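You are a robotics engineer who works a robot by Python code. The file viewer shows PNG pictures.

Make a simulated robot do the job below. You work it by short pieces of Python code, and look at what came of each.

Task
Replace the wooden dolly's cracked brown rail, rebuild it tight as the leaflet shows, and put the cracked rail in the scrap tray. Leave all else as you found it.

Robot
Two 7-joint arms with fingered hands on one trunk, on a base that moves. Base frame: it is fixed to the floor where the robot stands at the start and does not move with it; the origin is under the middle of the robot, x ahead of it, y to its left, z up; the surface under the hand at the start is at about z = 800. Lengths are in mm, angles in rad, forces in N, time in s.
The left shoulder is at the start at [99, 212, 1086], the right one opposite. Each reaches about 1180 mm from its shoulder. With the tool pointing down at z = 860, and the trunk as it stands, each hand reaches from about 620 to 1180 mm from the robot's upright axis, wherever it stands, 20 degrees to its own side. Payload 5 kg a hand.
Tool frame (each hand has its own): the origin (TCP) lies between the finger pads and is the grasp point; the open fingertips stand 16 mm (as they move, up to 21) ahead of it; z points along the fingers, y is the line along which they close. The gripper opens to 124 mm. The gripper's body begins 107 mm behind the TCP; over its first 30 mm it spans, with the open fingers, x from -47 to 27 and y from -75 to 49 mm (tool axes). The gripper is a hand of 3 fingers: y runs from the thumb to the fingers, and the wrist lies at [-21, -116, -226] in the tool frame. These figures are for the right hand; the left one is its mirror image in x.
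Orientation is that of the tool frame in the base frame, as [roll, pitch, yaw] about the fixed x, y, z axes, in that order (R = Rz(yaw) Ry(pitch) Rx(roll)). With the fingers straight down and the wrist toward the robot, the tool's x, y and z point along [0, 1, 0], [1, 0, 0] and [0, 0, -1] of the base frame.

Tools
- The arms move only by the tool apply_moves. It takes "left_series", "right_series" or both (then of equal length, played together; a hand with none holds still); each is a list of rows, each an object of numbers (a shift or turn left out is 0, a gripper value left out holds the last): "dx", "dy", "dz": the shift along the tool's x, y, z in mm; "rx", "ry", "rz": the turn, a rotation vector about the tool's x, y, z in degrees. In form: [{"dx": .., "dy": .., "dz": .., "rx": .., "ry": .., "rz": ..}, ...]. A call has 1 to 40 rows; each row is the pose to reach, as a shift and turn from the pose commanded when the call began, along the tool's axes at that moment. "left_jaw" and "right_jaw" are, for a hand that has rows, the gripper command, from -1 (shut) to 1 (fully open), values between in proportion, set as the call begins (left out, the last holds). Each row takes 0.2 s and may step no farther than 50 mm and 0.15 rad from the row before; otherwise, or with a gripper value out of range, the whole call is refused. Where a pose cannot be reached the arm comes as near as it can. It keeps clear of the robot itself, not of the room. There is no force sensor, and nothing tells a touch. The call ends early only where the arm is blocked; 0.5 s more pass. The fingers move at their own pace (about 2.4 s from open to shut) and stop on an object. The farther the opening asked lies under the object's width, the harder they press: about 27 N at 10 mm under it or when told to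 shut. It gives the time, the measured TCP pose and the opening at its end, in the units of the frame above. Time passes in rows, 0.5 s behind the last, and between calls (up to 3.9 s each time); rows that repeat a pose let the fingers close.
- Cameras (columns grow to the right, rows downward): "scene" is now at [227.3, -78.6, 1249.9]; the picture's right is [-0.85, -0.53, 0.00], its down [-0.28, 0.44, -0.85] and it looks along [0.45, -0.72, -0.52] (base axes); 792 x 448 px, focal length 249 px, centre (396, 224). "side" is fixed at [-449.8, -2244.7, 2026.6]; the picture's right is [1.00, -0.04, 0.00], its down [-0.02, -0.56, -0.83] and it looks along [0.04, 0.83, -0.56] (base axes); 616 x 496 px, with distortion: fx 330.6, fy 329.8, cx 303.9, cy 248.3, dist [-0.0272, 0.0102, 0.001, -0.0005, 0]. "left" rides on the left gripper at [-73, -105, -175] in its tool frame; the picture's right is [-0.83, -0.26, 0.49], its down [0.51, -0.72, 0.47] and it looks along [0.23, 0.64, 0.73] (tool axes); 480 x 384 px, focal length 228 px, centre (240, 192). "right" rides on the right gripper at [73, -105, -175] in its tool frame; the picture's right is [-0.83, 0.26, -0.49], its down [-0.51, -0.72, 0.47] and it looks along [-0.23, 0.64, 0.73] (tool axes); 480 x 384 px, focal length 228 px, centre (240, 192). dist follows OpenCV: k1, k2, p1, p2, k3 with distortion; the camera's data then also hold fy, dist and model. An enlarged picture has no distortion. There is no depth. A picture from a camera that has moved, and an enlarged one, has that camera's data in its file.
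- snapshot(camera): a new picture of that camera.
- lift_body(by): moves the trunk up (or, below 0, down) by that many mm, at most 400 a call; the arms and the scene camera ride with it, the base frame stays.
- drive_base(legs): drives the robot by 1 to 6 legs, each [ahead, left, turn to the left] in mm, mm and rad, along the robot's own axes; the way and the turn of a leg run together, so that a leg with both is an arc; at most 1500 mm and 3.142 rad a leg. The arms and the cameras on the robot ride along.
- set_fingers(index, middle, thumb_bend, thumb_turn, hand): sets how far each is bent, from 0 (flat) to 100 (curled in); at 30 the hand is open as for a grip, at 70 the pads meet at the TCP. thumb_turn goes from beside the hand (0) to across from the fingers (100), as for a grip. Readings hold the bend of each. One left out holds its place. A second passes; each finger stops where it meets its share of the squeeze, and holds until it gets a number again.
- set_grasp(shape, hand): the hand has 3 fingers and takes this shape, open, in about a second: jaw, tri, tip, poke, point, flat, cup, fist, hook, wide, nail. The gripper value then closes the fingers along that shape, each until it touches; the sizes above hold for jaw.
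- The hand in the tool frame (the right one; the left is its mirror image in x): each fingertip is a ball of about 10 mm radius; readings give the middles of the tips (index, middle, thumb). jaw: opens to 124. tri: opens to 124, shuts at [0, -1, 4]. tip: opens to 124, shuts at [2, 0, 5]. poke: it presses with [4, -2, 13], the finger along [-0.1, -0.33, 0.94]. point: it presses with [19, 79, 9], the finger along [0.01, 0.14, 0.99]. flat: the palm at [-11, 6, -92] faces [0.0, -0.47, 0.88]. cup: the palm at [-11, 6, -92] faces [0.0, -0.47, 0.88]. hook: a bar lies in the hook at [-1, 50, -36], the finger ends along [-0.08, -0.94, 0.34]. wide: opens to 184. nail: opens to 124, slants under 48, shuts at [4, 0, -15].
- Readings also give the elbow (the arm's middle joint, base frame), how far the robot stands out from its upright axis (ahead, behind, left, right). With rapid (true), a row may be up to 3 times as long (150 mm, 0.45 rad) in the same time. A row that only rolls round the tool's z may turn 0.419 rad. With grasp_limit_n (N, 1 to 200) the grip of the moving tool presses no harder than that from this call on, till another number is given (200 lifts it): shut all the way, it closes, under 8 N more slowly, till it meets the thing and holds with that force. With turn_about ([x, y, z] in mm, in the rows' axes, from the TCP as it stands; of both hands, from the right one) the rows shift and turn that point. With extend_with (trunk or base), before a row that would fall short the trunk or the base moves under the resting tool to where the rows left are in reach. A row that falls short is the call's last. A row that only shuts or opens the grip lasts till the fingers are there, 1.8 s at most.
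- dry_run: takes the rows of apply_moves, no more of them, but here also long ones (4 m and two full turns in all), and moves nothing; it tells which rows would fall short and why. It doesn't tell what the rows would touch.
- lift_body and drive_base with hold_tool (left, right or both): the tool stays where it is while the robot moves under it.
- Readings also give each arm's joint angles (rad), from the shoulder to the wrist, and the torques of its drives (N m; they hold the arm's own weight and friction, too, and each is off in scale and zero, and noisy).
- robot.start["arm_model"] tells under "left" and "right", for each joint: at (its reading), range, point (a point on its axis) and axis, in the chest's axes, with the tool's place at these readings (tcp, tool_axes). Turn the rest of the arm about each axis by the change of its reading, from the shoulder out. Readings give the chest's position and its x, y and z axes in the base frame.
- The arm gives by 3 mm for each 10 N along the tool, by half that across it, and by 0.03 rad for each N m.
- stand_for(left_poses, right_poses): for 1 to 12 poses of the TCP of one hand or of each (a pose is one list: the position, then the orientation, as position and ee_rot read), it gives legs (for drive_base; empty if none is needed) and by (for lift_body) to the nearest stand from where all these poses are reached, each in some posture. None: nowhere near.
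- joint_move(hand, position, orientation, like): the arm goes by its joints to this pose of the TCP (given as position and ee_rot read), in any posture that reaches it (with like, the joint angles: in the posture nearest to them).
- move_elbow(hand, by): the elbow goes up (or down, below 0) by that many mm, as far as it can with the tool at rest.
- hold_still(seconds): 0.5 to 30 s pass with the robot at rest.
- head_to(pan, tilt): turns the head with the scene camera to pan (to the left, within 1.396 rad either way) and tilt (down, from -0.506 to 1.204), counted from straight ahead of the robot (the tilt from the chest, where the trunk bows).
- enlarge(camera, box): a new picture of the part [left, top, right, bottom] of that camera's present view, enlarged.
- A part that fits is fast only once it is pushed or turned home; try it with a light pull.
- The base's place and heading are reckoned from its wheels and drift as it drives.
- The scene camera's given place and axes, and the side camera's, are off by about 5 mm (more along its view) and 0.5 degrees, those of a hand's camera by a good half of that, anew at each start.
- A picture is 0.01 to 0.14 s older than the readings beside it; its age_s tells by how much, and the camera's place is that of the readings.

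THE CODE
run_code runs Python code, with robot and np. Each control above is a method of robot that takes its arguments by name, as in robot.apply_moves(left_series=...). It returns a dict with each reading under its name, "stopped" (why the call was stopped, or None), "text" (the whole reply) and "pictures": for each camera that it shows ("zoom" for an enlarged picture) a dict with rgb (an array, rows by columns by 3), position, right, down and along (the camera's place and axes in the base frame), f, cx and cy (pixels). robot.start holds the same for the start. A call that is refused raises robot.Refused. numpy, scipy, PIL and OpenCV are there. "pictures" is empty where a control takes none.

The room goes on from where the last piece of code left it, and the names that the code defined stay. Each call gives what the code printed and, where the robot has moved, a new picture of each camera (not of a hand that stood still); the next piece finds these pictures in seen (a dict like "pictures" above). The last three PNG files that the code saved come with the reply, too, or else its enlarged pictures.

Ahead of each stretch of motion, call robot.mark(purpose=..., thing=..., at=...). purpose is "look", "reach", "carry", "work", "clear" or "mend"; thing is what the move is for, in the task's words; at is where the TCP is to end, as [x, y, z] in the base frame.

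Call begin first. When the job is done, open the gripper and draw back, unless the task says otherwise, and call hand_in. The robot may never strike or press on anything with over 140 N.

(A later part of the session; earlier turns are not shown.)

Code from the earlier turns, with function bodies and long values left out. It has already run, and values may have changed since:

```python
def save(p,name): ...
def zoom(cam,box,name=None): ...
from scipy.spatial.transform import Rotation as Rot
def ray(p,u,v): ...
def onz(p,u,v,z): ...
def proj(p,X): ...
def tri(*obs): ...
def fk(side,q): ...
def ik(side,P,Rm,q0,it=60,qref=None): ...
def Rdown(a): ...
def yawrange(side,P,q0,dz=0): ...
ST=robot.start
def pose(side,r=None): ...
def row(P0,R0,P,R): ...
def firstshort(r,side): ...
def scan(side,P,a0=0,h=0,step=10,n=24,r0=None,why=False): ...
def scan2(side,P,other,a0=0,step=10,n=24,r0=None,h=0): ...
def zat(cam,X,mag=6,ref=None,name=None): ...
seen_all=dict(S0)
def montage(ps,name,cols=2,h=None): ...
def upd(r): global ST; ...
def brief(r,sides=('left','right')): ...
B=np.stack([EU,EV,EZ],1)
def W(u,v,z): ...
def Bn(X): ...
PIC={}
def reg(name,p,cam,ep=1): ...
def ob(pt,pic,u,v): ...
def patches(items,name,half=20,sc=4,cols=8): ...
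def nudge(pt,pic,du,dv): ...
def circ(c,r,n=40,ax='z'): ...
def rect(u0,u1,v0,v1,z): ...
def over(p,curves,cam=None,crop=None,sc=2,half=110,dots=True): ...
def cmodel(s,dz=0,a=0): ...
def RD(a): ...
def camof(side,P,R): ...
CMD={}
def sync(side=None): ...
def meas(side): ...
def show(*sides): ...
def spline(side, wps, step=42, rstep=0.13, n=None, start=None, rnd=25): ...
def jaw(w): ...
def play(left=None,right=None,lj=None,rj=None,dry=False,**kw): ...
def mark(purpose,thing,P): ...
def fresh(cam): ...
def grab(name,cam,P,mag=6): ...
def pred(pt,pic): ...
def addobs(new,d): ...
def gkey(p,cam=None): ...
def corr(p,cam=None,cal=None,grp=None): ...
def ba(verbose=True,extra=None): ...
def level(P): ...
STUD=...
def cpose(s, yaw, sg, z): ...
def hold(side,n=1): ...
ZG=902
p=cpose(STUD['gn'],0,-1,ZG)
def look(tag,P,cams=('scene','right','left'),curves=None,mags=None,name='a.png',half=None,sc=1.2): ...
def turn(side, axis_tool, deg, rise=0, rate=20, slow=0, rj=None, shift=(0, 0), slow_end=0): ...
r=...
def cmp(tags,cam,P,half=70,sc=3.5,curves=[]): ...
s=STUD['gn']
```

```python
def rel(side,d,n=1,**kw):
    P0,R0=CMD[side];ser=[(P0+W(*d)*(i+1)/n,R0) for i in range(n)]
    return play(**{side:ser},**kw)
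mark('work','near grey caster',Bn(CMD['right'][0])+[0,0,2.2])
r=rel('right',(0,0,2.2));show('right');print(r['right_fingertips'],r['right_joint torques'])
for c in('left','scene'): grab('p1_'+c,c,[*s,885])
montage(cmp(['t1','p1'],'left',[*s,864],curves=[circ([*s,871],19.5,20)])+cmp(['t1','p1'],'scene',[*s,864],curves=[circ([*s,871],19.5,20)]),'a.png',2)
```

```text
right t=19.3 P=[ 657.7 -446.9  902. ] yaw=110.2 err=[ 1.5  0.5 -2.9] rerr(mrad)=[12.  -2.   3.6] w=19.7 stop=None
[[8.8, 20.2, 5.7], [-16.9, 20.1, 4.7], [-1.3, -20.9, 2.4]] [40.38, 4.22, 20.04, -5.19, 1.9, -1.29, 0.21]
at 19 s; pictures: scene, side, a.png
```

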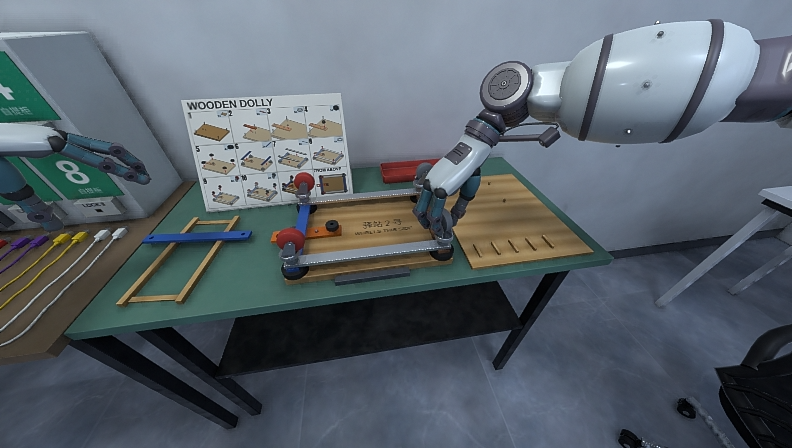

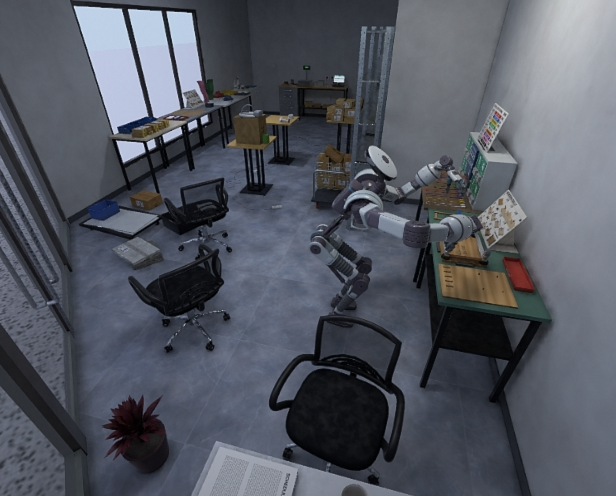

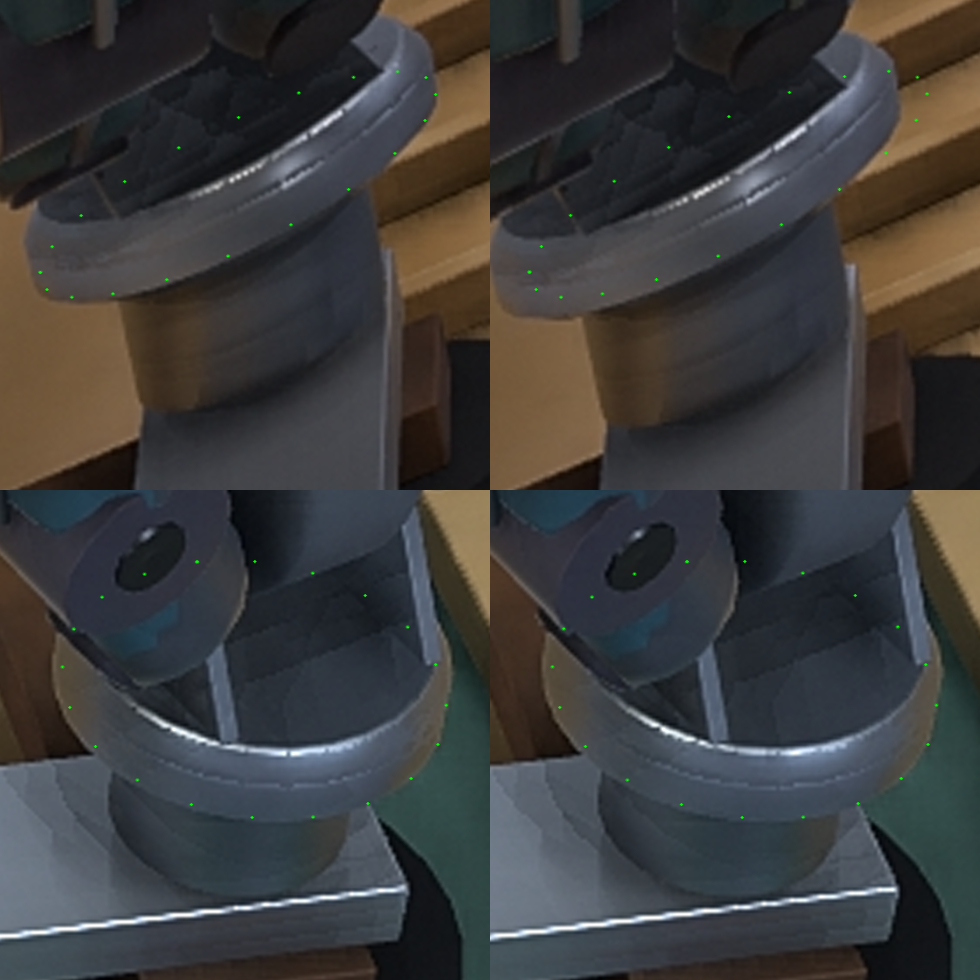

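```python
FIX={}
def fixcam(cam,ref): FIX[cam]=PIC[ref]
def grab(name,cam,P,mag=6):
    fresh(cam)
    if cam in FIX:
        base=dict(seen_all[cam]);base.update({k:FIX[cam][k] for k in('position','right','down','along')})
        p=dict(zat(cam,W(*P),mag,ref={cam:base}));p.update({k:FIX[cam][k] for k in('position','right','down','along')})
    else: p=zat(cam,W(*P),mag)
    return reg(name,p,cam)
fixcam('left','l1_rn')
def turn(side,axis_tool,deg,rise=0,rate=22,slow=0,rj=None,shift=(0,0),slow_end=0,wait=False,**kw):
    P0,R0=CMD[side];A=abs(deg);steps=[6.,10.][:slow] if slow else [rate*0.55]
    tail=[rate*0.6,rate*0.3] if not slow_end else [10.]+[6.]*slow_end
    rest=A-sum(steps)-sum(tail)
    if rest<=0: n=max(2,int(np.ceil(A/7)));steps=[A/n]*n
    else: n=int(np.ceil(rest/rate));steps=steps+[rest/n]*n+tail
    an=np.cumsum(steps)*np.sign(deg);c=np.array([axis_tool[0],axis_tool[1],0.])
    sh=R0.T@W(shift[0],shift[1],0)
    rows=[dict(dx=float(sh[0]*a/deg),dy=float(sh[1]*a/deg),dz=float(-rise*a/deg),rz=float(-a)) for a in an]
    if wait: rows=[dict(dx=0.)]+rows
    args={side+'_series':rows,'turn_about':c.tolist(),**kw}
    if rj is not None: args[side+'_jaw']=rj
    r=upd(robot.apply_moves(**args))
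    Rr=Rot.from_rotvec([0,0,np.radians(-deg)]).as_matrix()
    CMD[side]=(P0+R0@(c+[sh[0],sh[1],-rise]-Rr@c),R0@Rr)
    if r['stopped']: print('STOPPED',r['stopped']);print(r['text'][:500]);sync(side)
    return r
def endpos(side,c,deg,rise=0):
    P0,R0=CMD[side];c=np.array([c[0],c[1],0.]);Rr=Rot.from_rotvec([0,0,np.radians(-deg)]).as_matrix()
    return Bn(P0+R0@(c+[0,0,-rise]-Rr@c))
CS=dict(sg=-1,ang=110)
nm='near grey caster'
mark('reach',nm,endpos('right',(-4.5,0),-180,-2.0))
r=turn('right',(-4.5,0),-180,rise=-2.0,rj=jaw(74),wait=True,shift=(0.5,0));show('right');CS['sg']*=-1
print(r['right_joint angles'],r['right_elbow'])
look('b1',[*s,885],curves=cmodel(s,0,110))
```

```text
right t=24.0 P=[ 665.8 -443.3  903.3] yaw=-69.9 err=[0.6 0.9 0.4] rerr(mrad)=[ 6.4 -4.1  0.9] w=71.4 stop=None
[-0.367, 2.532, 1.012, 2.124, 1.527, -1.709, 2.585] [235.8, -835.5, 1291.0]
at 24 s; pictures: scene, right, side, a.png
```

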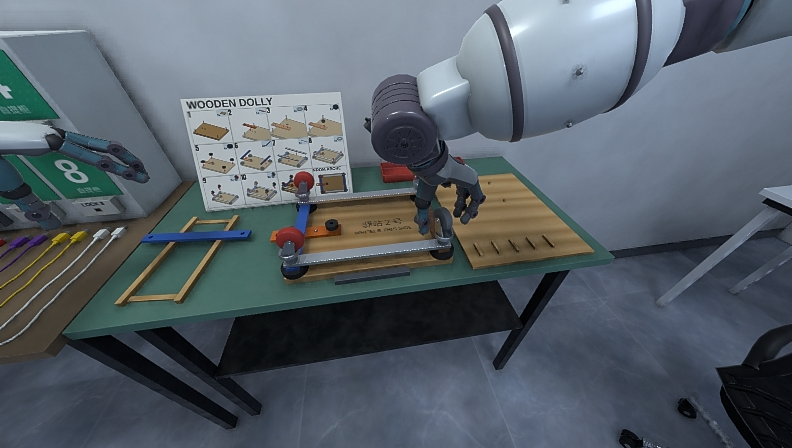

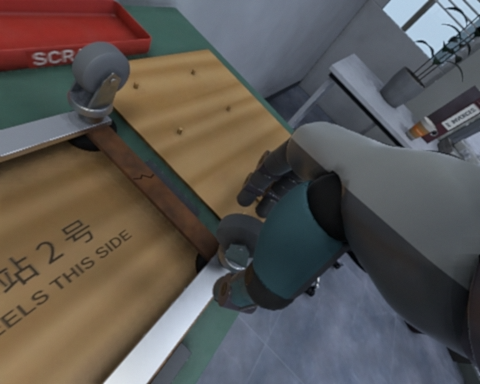

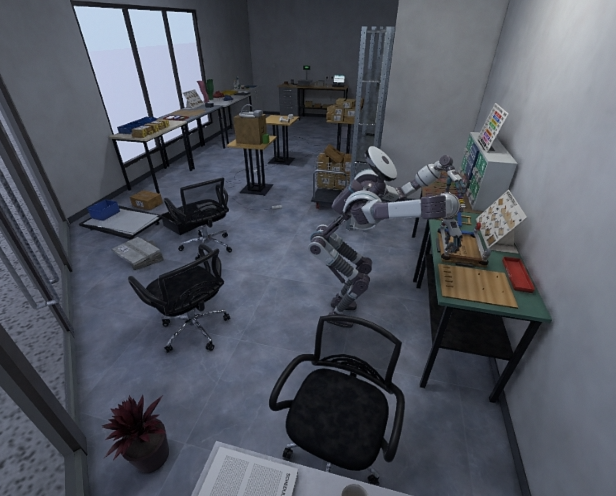

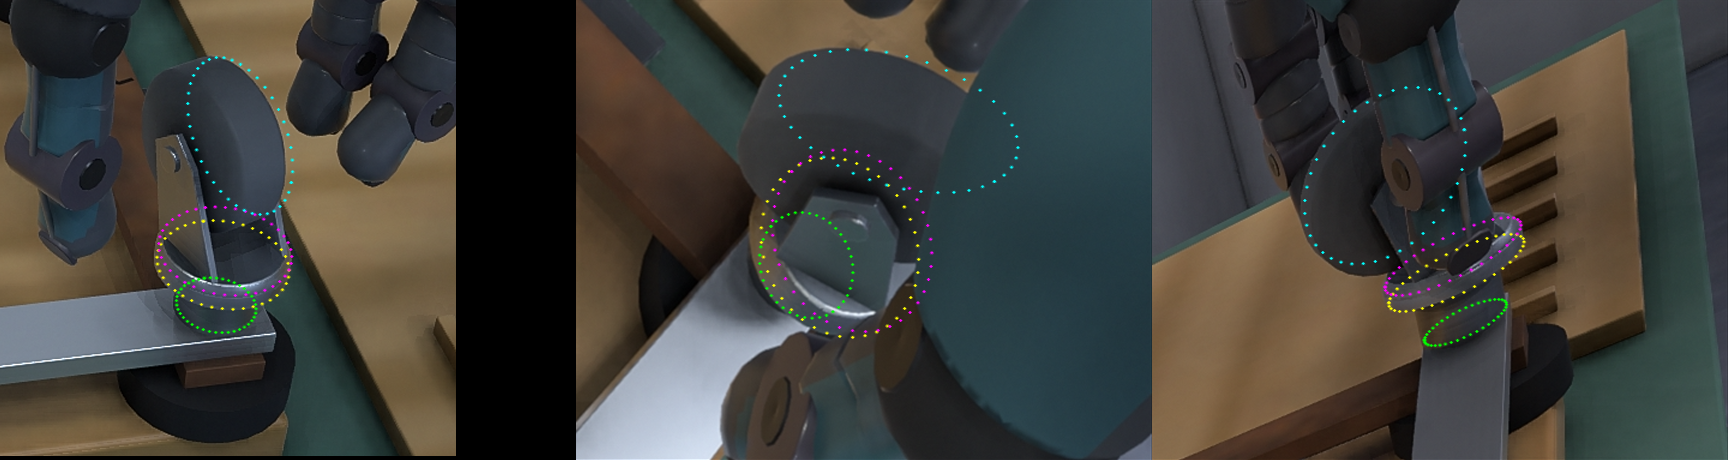

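```python
grab('r2_gf','right',[873,-455,880],6);grab('r2_peg','right',[880,-630,815],2.5);grab('r2_cr','right',[785,-450,842],6)
def xs(): return (-4.5-7*CS['sg'],0)
mark('work',nm,endpos('right',xs(),180,2.2))
r=turn('right',xs(),180,rise=2.2,rj=-1,wait=True);show('right');CS['ang']+=180
print(r['right_fingertips'],r['right_joint torques'],r['right_joint angles'])
for c in('left','scene'): grab('t2_'+c,c,[*s,885])
grab('r3_rid','right',[655,-560,815],2.5);grab('r3_cr','right',[785,-450,842],6)
montage(cmp(['b1','t2'],'left',[*s,864],curves=[circ([*s,871],19.5,20)])+cmp(['b1','t2'],'scene',[*s,864],curves=[circ([*s,871],19.5,20)]),'a.png',2)
```

```text
Traceback (most recent call last):
  File "code32", line 5, in <module>
    r=turn('right',xs(),180,rise=2.2,rj=-1,wait=True);show('right');CS['ang']+=180
  File "code31", line 24, in turn
    r=upd(robot.apply_moves(**args))
          ~~~~~~~~~~~~~~~~~^^^^^^^^
Refused: row 2 steps farther than a row can; nothing moved
at 24 s; pictures: scene, side, 163_zoom.png, 164_zoom.png, 165_zoom.png
```

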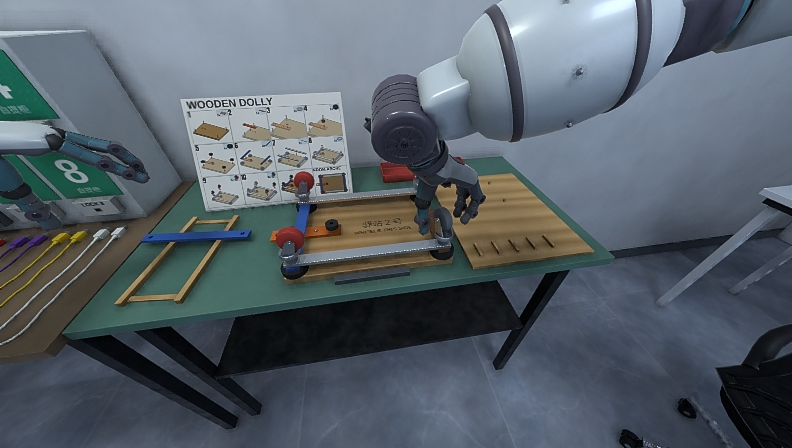

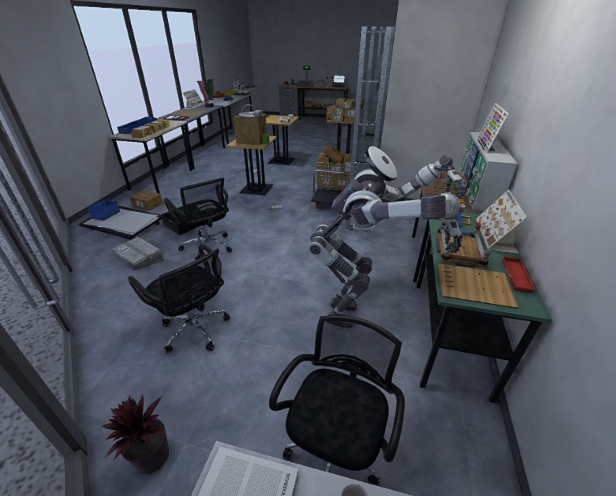

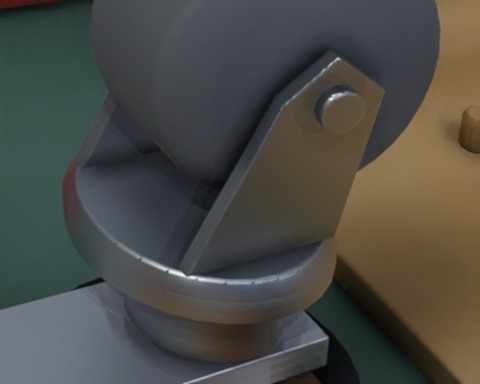

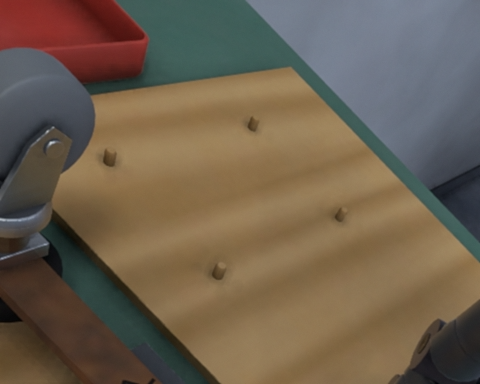

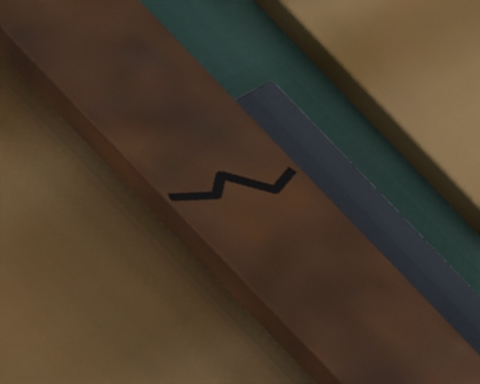

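```python
for rate in(19,14.5,9.8,8.4):
    try:
        r=turn('right',xs(),180,rise=2.2,rj=-1,wait=True,rate=rate);print('rate',rate);break
    except robot.Refused as e: print(rate,e)
show('right');CS['ang']+=180
print(r['right_fingertips'],r['right_joint torques'],r['right_joint angles'])
for c in('left','scene'): grab('t2_'+c,c,[*s,885])
grab('r3_rid','right',[655,-560,815],2.5);grab('r3_cr','right',[785,-450,842],6)
montage(cmp(['b1','t2'],'left',[*s,864],curves=[circ([*s,871],19.5,20)])+cmp(['b1','t2'],'scene',[*s,864],curves=[circ([*s,871],19.5,20)]),'a.png',2)
```

```text
19 row 2 steps farther than a row can; nothing moved
14.5 row 3 steps farther than a row can; nothing moved
rate 9.8
right t=30.6 P=[ 645.1 -451.9  905.6] yaw=110.2 err=[1.5 0.2 0.5] rerr(mrad)=[ 7.4 -6.9  3.5] w=21.9 stop=None
[[9.4, 18.3, 4.2], [-15.7, 20.5, 4.7], [0.0, -19.5, 3.5]] [37.55, 6.04, 19.67, -3.92, 2.12, -0.02, 0.14] [-0.569, 2.159, 1.196, 1.897, 2.353, -1.168, -1.234]
at 31 s; pictures: scene, right, side, a.png
```

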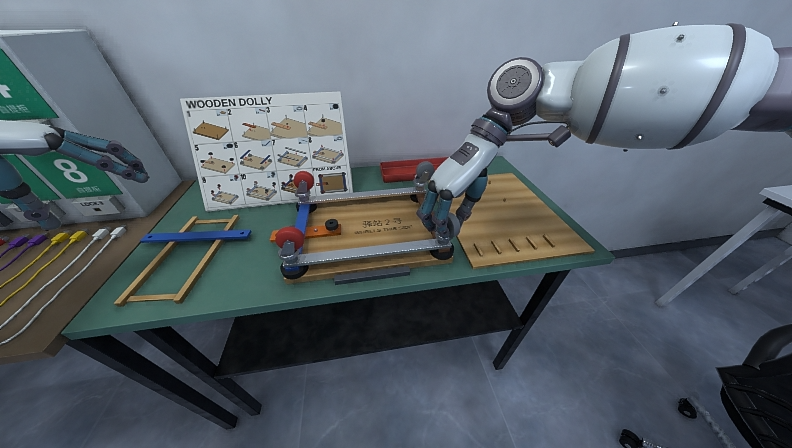

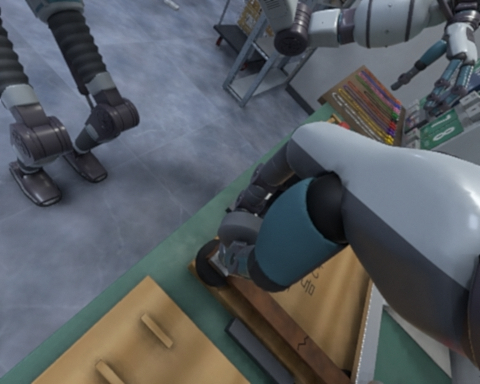

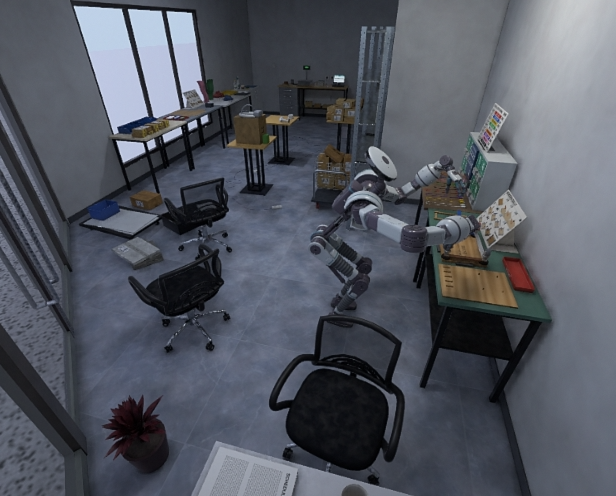

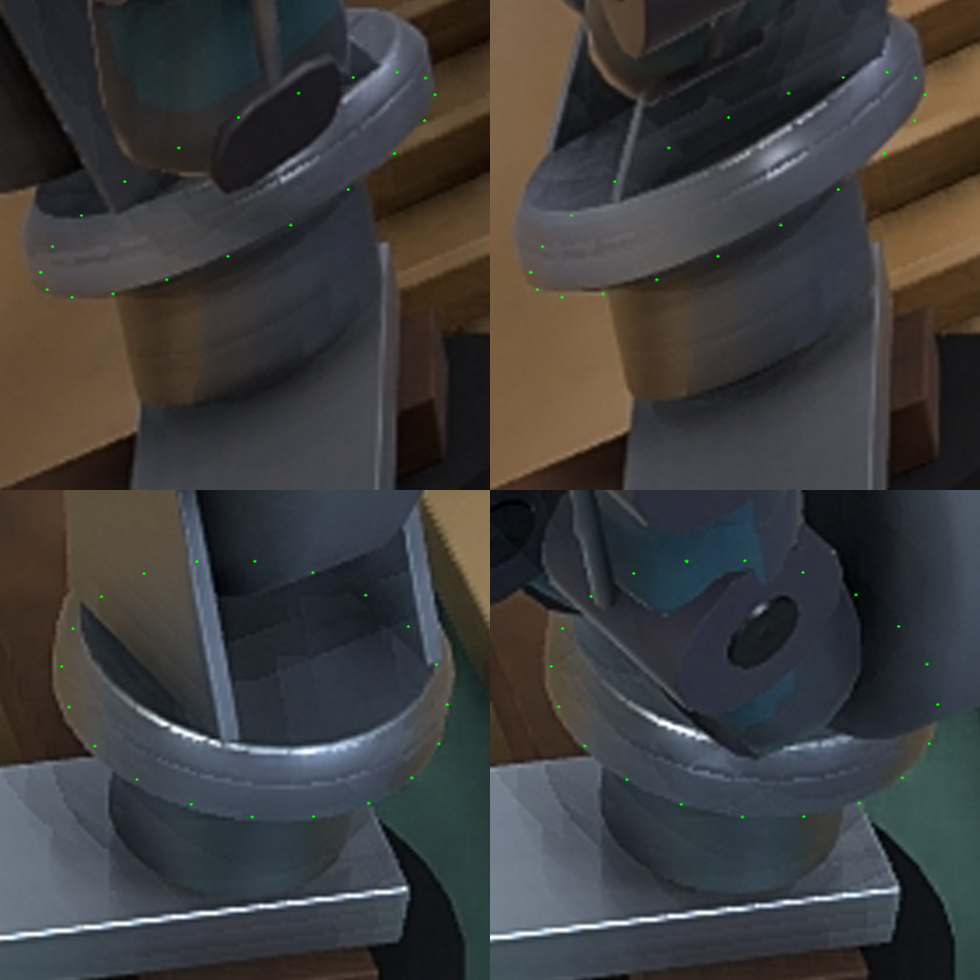

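```python
PITCH=1.1
def zcmd(side='right'): return CMD[side][0][2]
def rate_for(c): return min(22,np.degrees(1.9/max(abs(c[0]),1e-3)))
def stroke_off(nm,deg=180,back=180,lift=1.7):
    dz=ZG+PITCH*CS['ang']/360-zcmd()
    mark('reach',nm,endpos('right',(-4.5,0),-back,dz))
    turn('right',(-4.5,0),-back,rise=dz,rj=jaw(74),wait=True);CS['sg']*=-1
    rise=PITCH*deg/360+lift
    mark('work',nm,endpos('right',xs(),deg,rise))
    r=turn('right',xs(),deg,rise=rise,rj=-1,wait=True,rate=rate_for(xs()));CS['ang']+=deg
    show('right');print(CS,r['right_fingertips']);return r
def gap(tag,s,cams=('left','scene'),z=864):
    out=[]
    for c in cams:
        grab(tag+'_'+c,c,[*s,880],6 if c!='right' else 5);out+=cmp([tag],c,[*s,z],curves=[circ([*s,871],19.5,20)],half=70 if c!='right' else 120,sc=3.5 if c!='right' else 2.04)
    return out
r=stroke_off(nm)
montage(gap('t3',s),'a.png',2)
```

```text
right t=39.9 P=[ 657.9 -448.3  904.8] yaw=110.1 err=[ 1.1 -1.  -0.3] rerr(mrad)=[ 8.6 -4.3  2.5] w=16.6 stop=None
{'sg': -1, 'ang': 470} [[8.8, 17.2, 5.2], [-15.9, 17.3, 5.4], [0.6, -22.2, 2.9]]
at 40 s; pictures: scene, right, side, a.png
```

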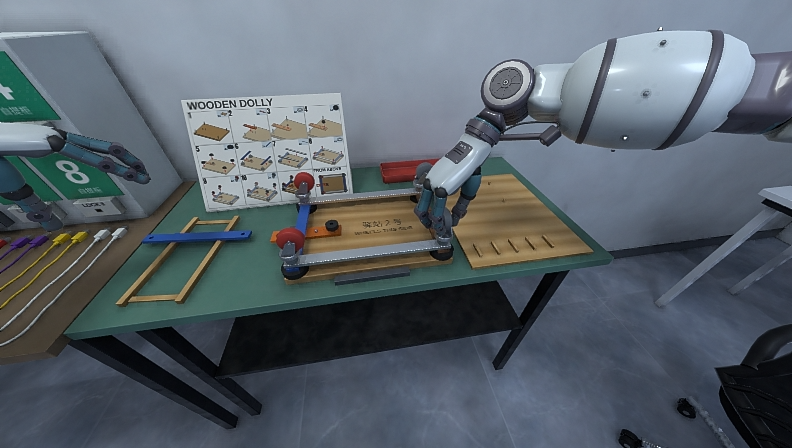

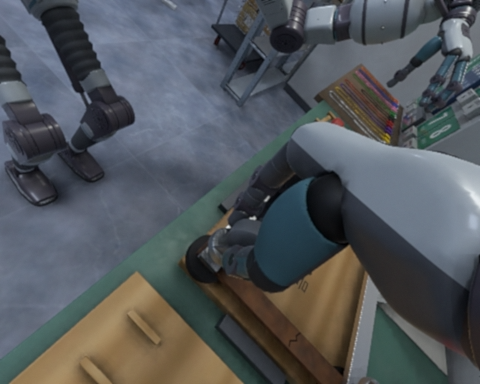

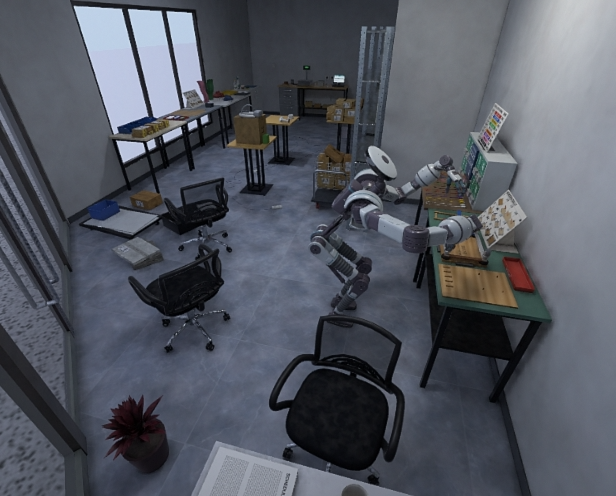

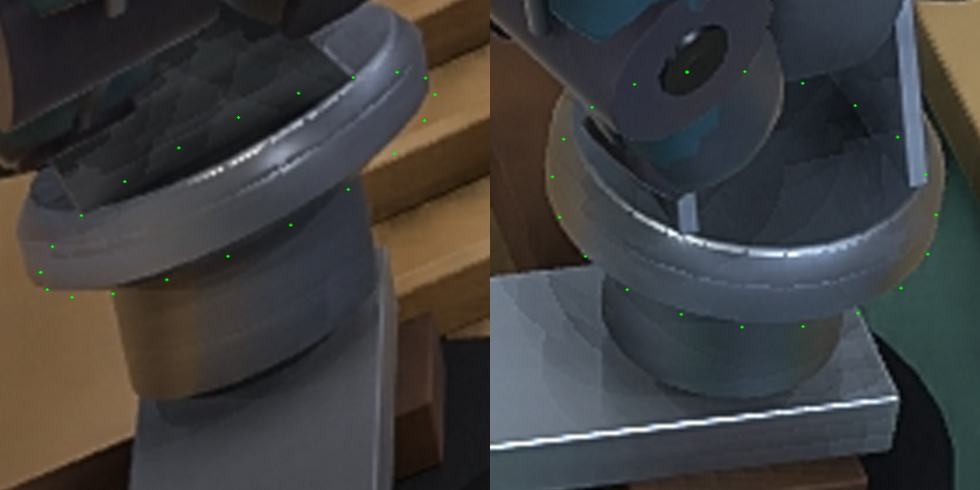

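```python
def fork(s,dz=0,a=0,side=-1):
    u,v=s;Rz=Rot.from_rotvec([0,0,np.radians(a)]).as_matrix();o=np.array([u,v,dz])
    return np.array([[13.3*side,-t,z] for t,z in[(-12.5,877),(2.5,910),(11.7,916),(20.5,910),(14,877),(-12.5,877)]])@Rz.T+o
def cm2(s,dz=0,a=0): return [fork(s,dz,a,-1),fork(s,dz,a,1),circ([*s,871+dz],19.5),circ([*s,854+dz],12)]
look('t3',[*s,885],curves=cm2(s,1.3,110))
montage([over('g1_scene',cm2(s,0,0),crop=[*s,885],half=190,sc=1.2),over('b1_scene',cm2(s,0.3,110),crop=[*s,885],half=190,sc=1.2),over('b1_right',cm2(s,0.3,110),sc=1.2)],'b.png',3)
```

```text
at 40 s; pictures: a.png, b.png
```

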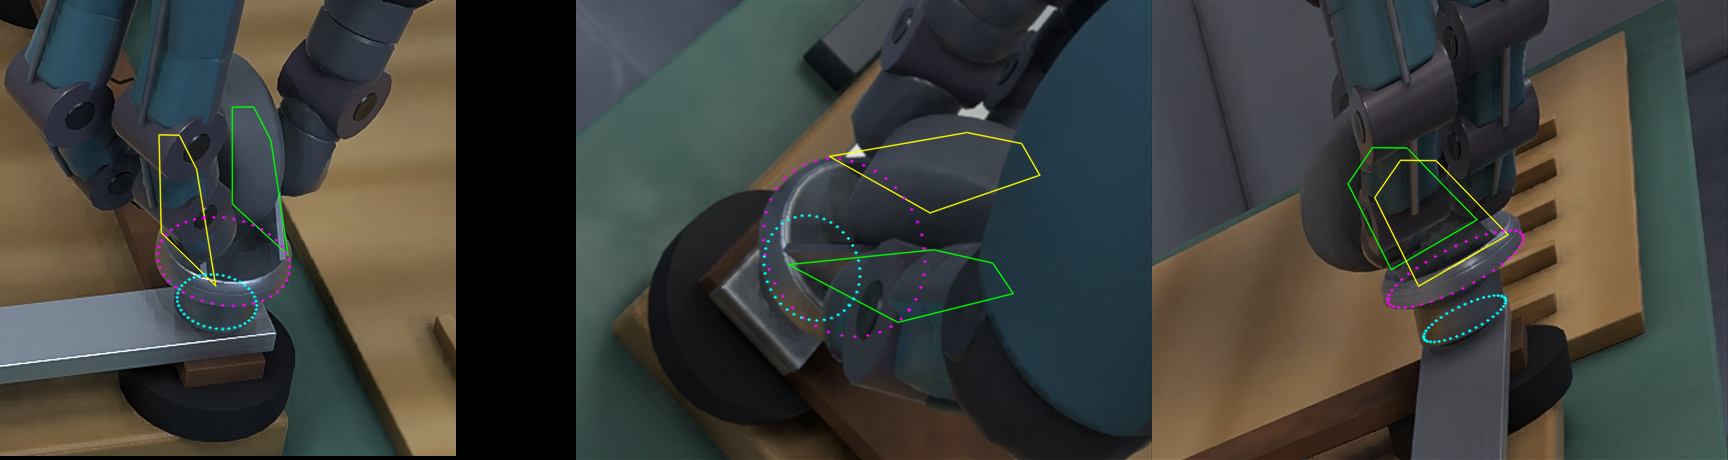

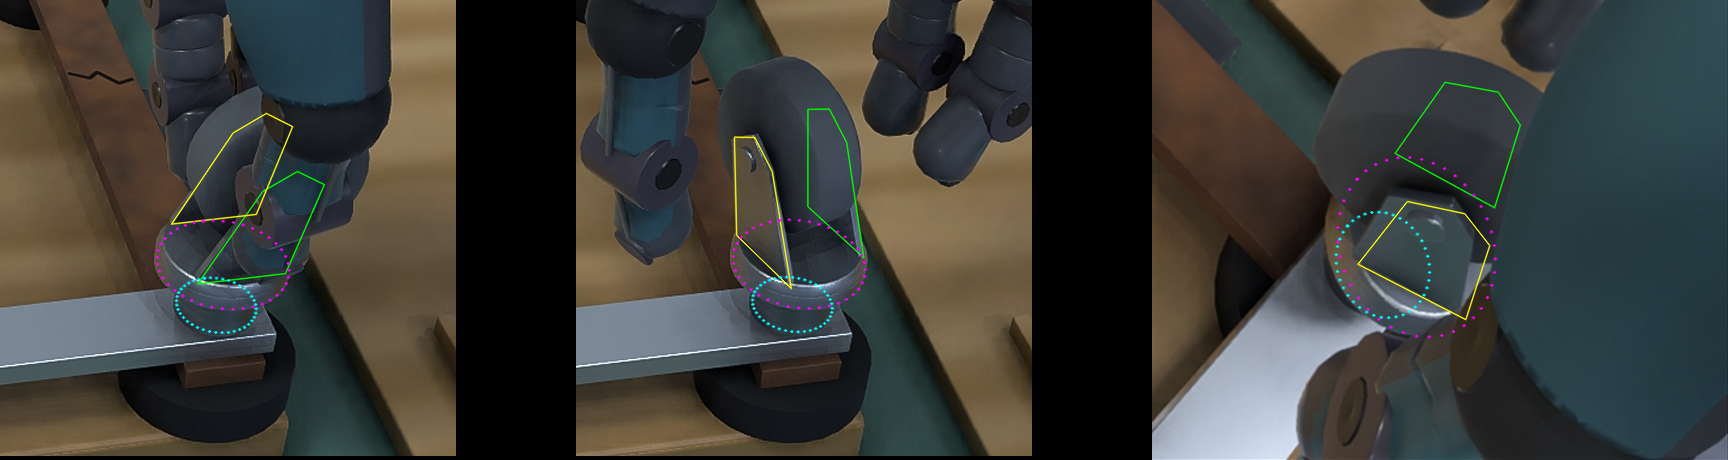

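```python
montage([over('t2_scene',cm2(s,0.8,290),crop=[*s,885],half=130,sc=2),over('t2_left',cm2(s,0.8,290),crop=[*s,885],half=130,sc=2),over('t3_scene',cm2(s,1.3,97),crop=[*s,885],half=130,sc=2),over('t3_left',cm2(s,1.3,97),crop=[*s,885],half=130,sc=2),over('t3_right',cm2(s,1.3,97),crop=[*s,885],half=170,sc=1.5),over('t1_right',cm2(s,0.3,110),crop=[*s,885],half=170,sc=1.5)],'a.png',3)
print(ST['right_bend'],ST['right_fingertips'],ST['right_joint torques'])
```

```text
[65.0, 65.0, 62.0, 100.0] [[8.8, 17.2, 5.2], [-15.9, 17.3, 5.4], [0.6, -22.2, 2.9]] [39.41, 2.95, 20.83, -5.79, 0.91, 0.72, -0.08]
at 40 s; pictures: a.png
```

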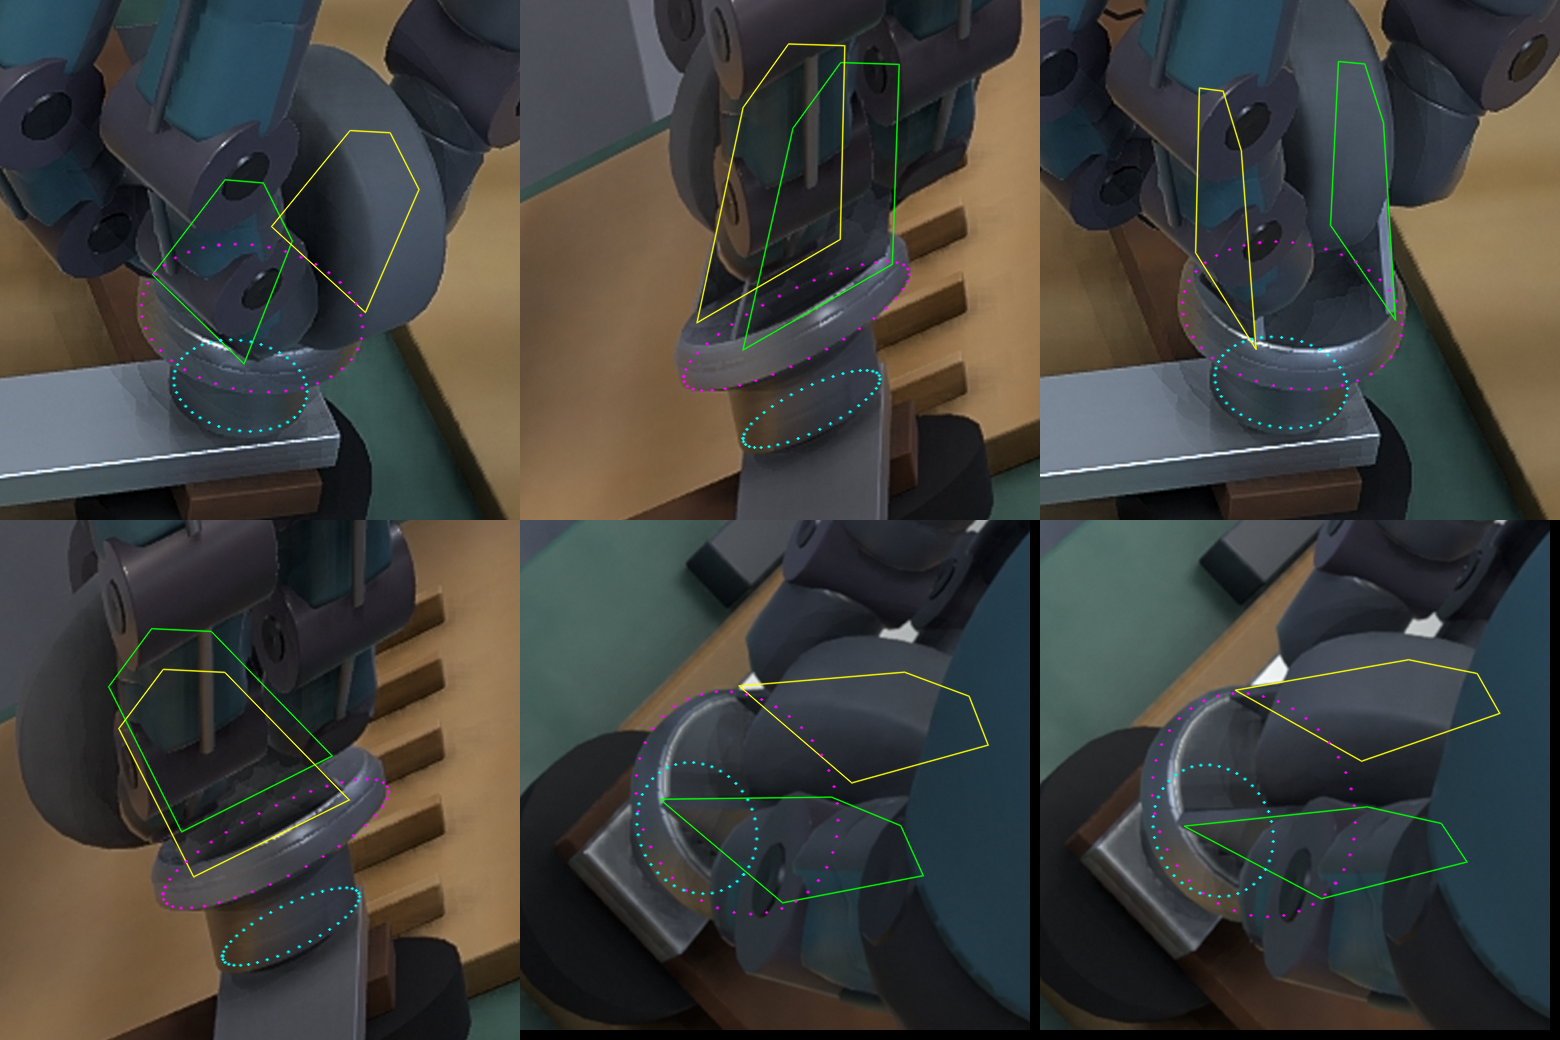

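```python
TC=10.5;ZG=926.5
def xs(): return (-4.5-TC*CS['sg'],0)
def cpose(s,yaw,sg,z):
    R=RD(yaw);return (Bn(W(s[0],s[1],z)-R[:,0]*(-4.5-TC*sg)),R)
def yawc(side='right'):
    y=B.T@CMD[side][1][:,1];return np.degrees(np.arctan2(y[1],y[0]))
def roll_to(side,P,yaw,rate=22,**kw):
    P0,R0=CMD[side];deg=yaw-yawc(side);d=R0.T@(W(*P)-P0)
    Rr=Rot.from_rotvec([0,0,np.radians(-deg)]).as_matrix()[:2,:2]
    c=np.linalg.solve(np.eye(2)-Rr,d[:2]);per=np.hypot(np.linalg.norm(c)*np.radians(abs(deg)),d[2])/abs(deg)
    return turn(side,c,deg,rise=-d[2],rate=float(np.clip(1.9/per,8.4,rate)),**kw)
def hand_yaw_for(ang,lo):
    # hand yaw in [lo,lo+180) that lies across the wheel, and the trail's sign along tool x
    yaw=(ang-lo)%180+lo;return yaw,(-1 if round((ang-yaw)/180)%2==0 else 1)
def stroke_off(nm,s,end=110,lift=1.7,lo=-90,rate=18):
    yaw,sg=hand_yaw_for(CS['ang'],lo);p=cpose(s,yaw,sg,ZG+PITCH*CS['ang']/360)[0]
    mark('reach',nm,p);roll_to('right',p,yaw,rj=jaw(70),wait=True);CS['sg']=sg
    deg=end-yaw;rise=PITCH*deg/360+lift
    mark('work',nm,endpos('right',xs(),deg,rise))
    r=turn('right',xs(),deg,rise=rise,rj=-1,wait=True,rate=max(8.4,min(rate,rate_for(xs()))));CS['ang']+=deg
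    show('right');print(CS,r['right_fingertips']);return r
CS['ang']=459;SC={'gn':np.array([654.0,-447.9])}
r=stroke_off(nm,SC['gn'])
look('t4',[*s,895],curves=cm2(s,PITCH*CS['ang']/360,CS['ang']))
montage(gap('t4',s),'b.png',2)
```

```text
right t=53.4 P=[ 640.9 -452.1  929.3] yaw=110.1 err=[ 1.   0.9 -0.9] rerr(mrad)=[ 5.4 -4.4  2.5] w=13.8 stop=None
{'sg': 1, 'ang': 650} [[9.6, 16.4, 4.4], [-16.3, 16.3, 5.0], [-1.1, -18.1, 3.3]]
at 53 s; pictures: scene, right, side, a.png, b.png
```

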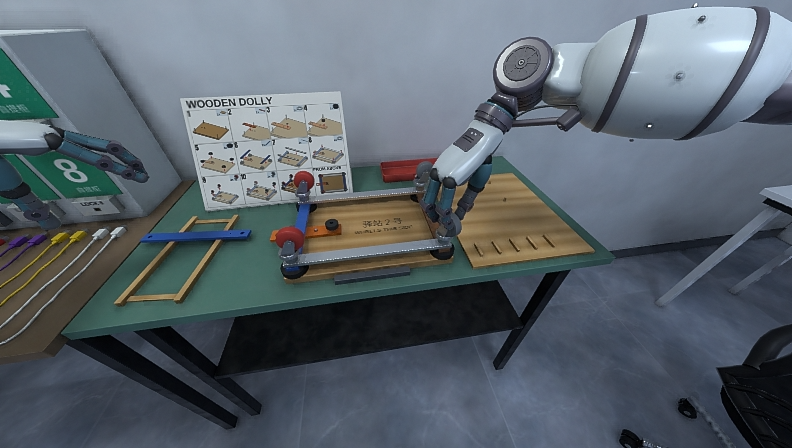

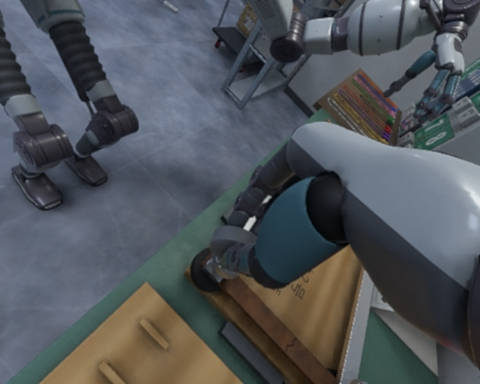

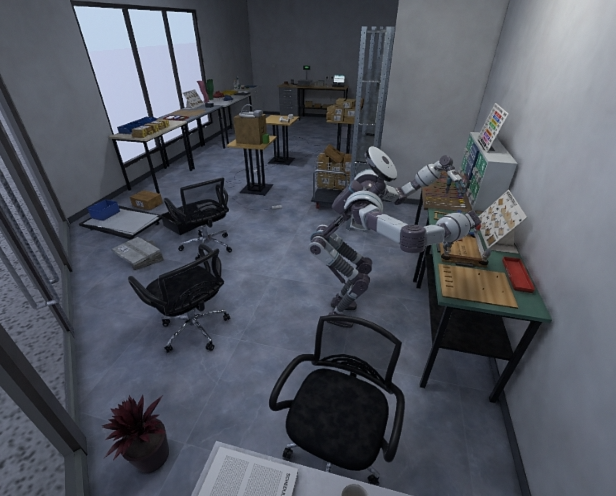

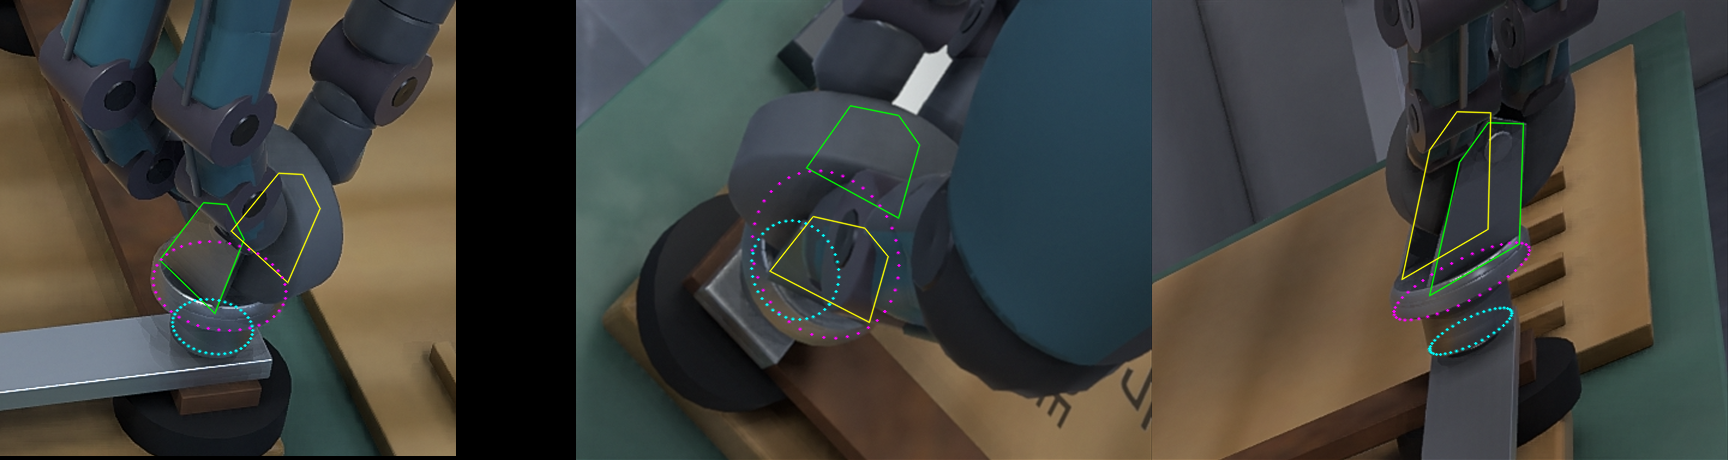

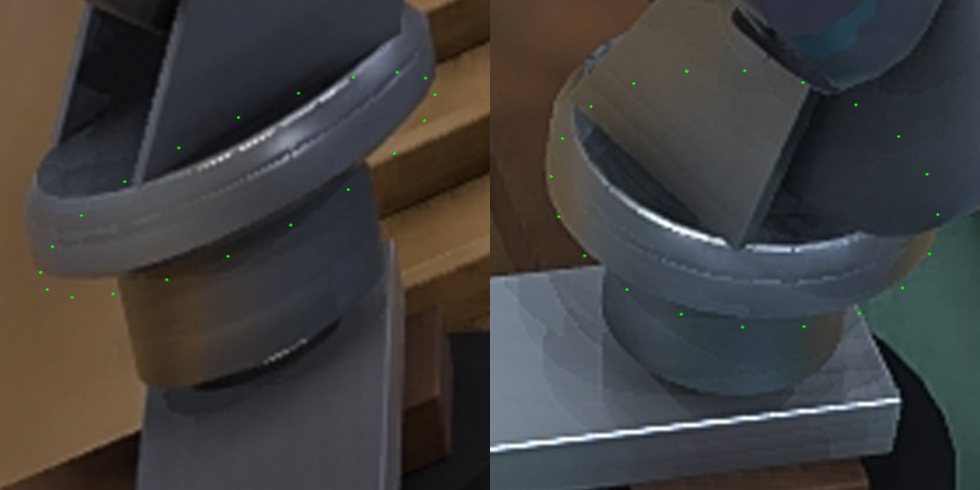

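```python
r=stroke_off(nm,SC['gn'])
montage(gap('t5',s),'b.png',2)
```

```text
right t=63.4 P=[ 660.7 -446.2  929.9] yaw=110.2 err=[ 1.  -0.4 -0.8] rerr(mrad)=[ 6.6 -1.8  3.5] w=14.7 stop=None
{'sg': -1, 'ang': 830} [[7.2, 17.0, 4.8], [-14.7, 17.4, 3.7], [-0.7, -17.3, 2.5]]
at 63 s; pictures: scene, right, side, b.png
```

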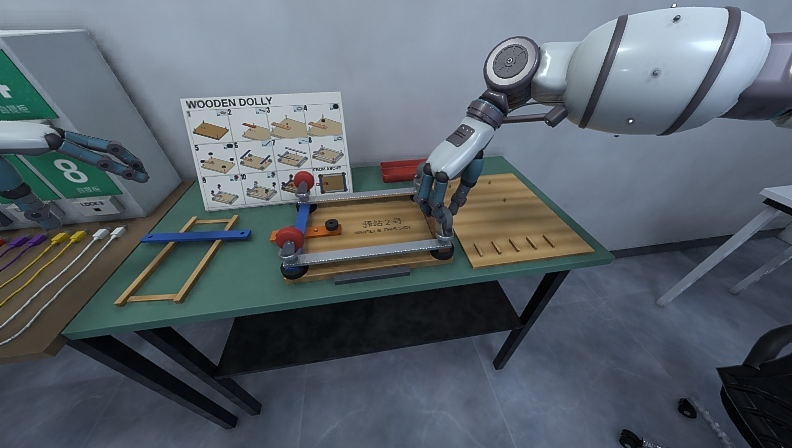

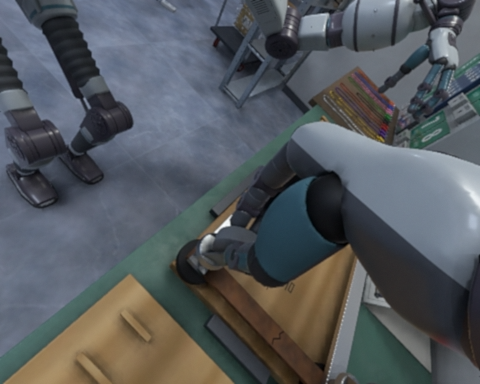

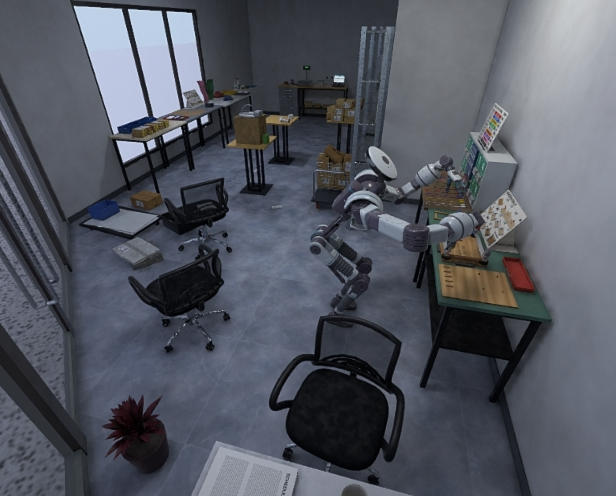

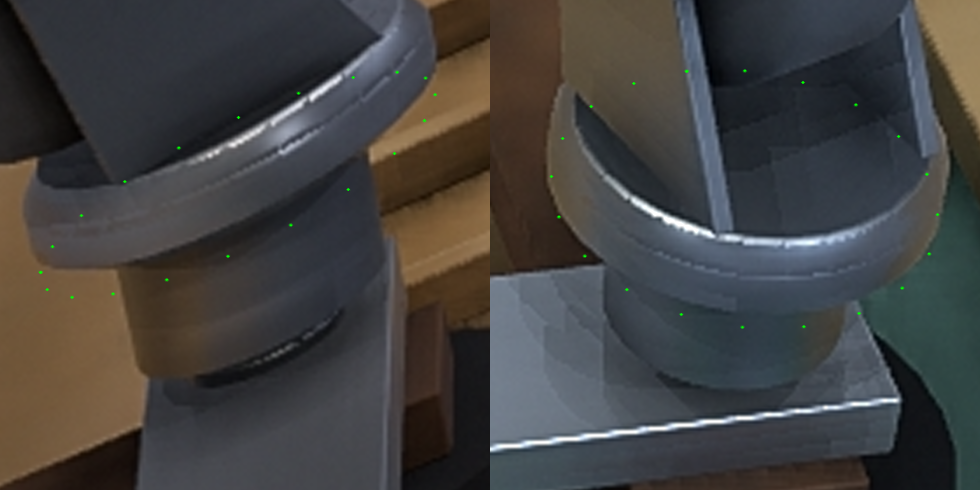

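```python
mark('work',nm,Bn(CMD['right'][0])+[0,0,3])
r=rel('right',(0,0,3),n=2);show('right');print(r['right_fingertips'],r['right_joint torques'])
montage(gap('p5',s),'b.png',2)
```

```text
right t=63.9 P=[ 660.5 -446.2  930.1] yaw=110.2 err=[ 0.8 -0.3 -3.6] rerr(mrad)=[ 4.1 -0.6  3.5] w=14.6 stop=None
[[7.2, 17.0, 4.8], [-14.7, 17.4, 3.7], [-0.7, -17.3, 2.5]] [42.62, 4.45, 23.42, -3.21, 3.34, -0.37, 0.29]
at 64 s; pictures: scene, side, b.png
```

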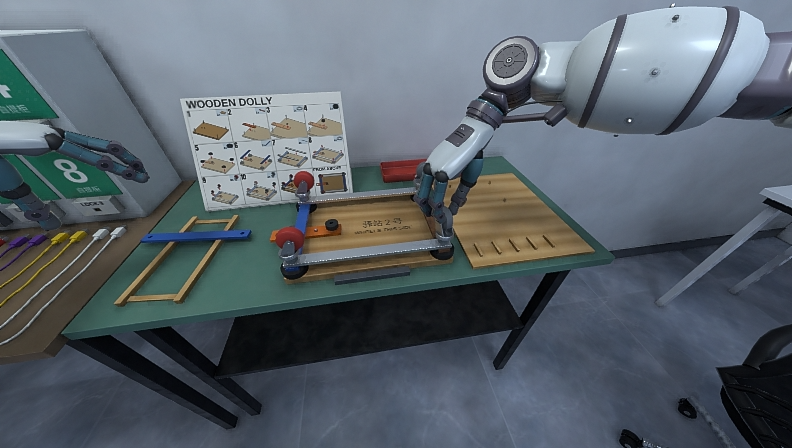

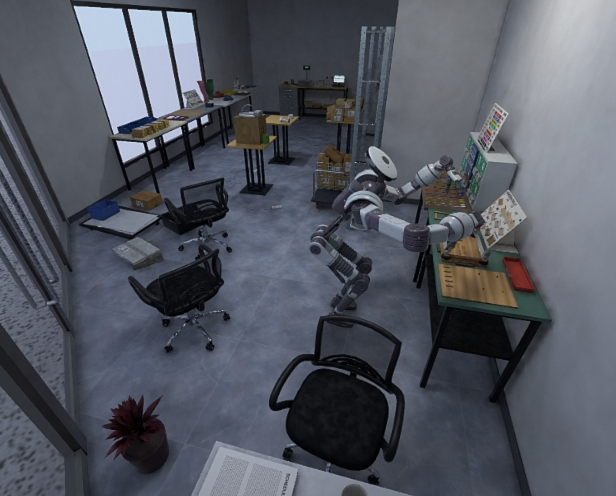

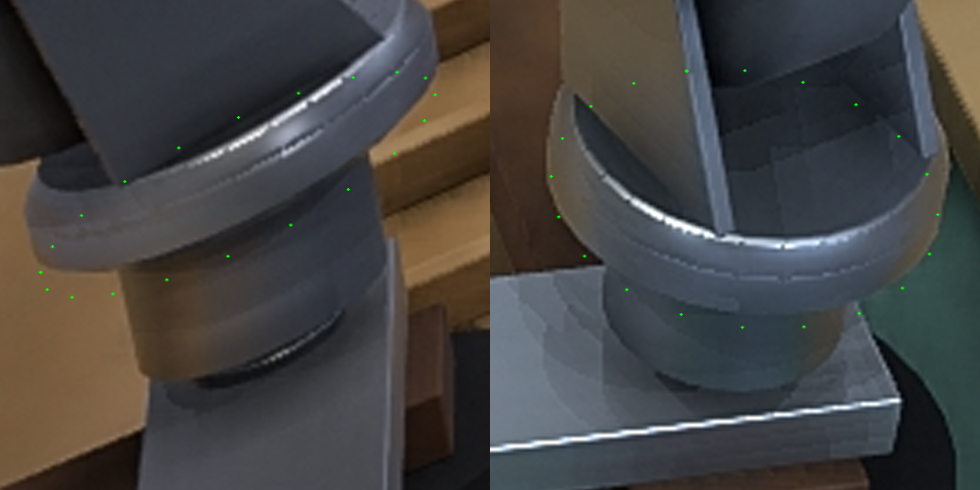

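```python
PITCH=1.25
r=stroke_off(nm,SC['gn'],lift=2.3)
montage(gap('t6',s),'b.png',2)
```

```text
right t=76.1 P=[ 641.4 -452.3  931.6] yaw=110.0 err=[ 1.5  0.8 -0.7] rerr(mrad)=[ 7.7 -7.8 -0.5] w=12.5 stop=None
{'sg': 1, 'ang': 1010} [[7.9, 14.8, 4.6], [-14.3, 15.1, 4.6], [-1.7, -18.7, 2.5]]
at 76 s; pictures: scene, right, side, b.png
```

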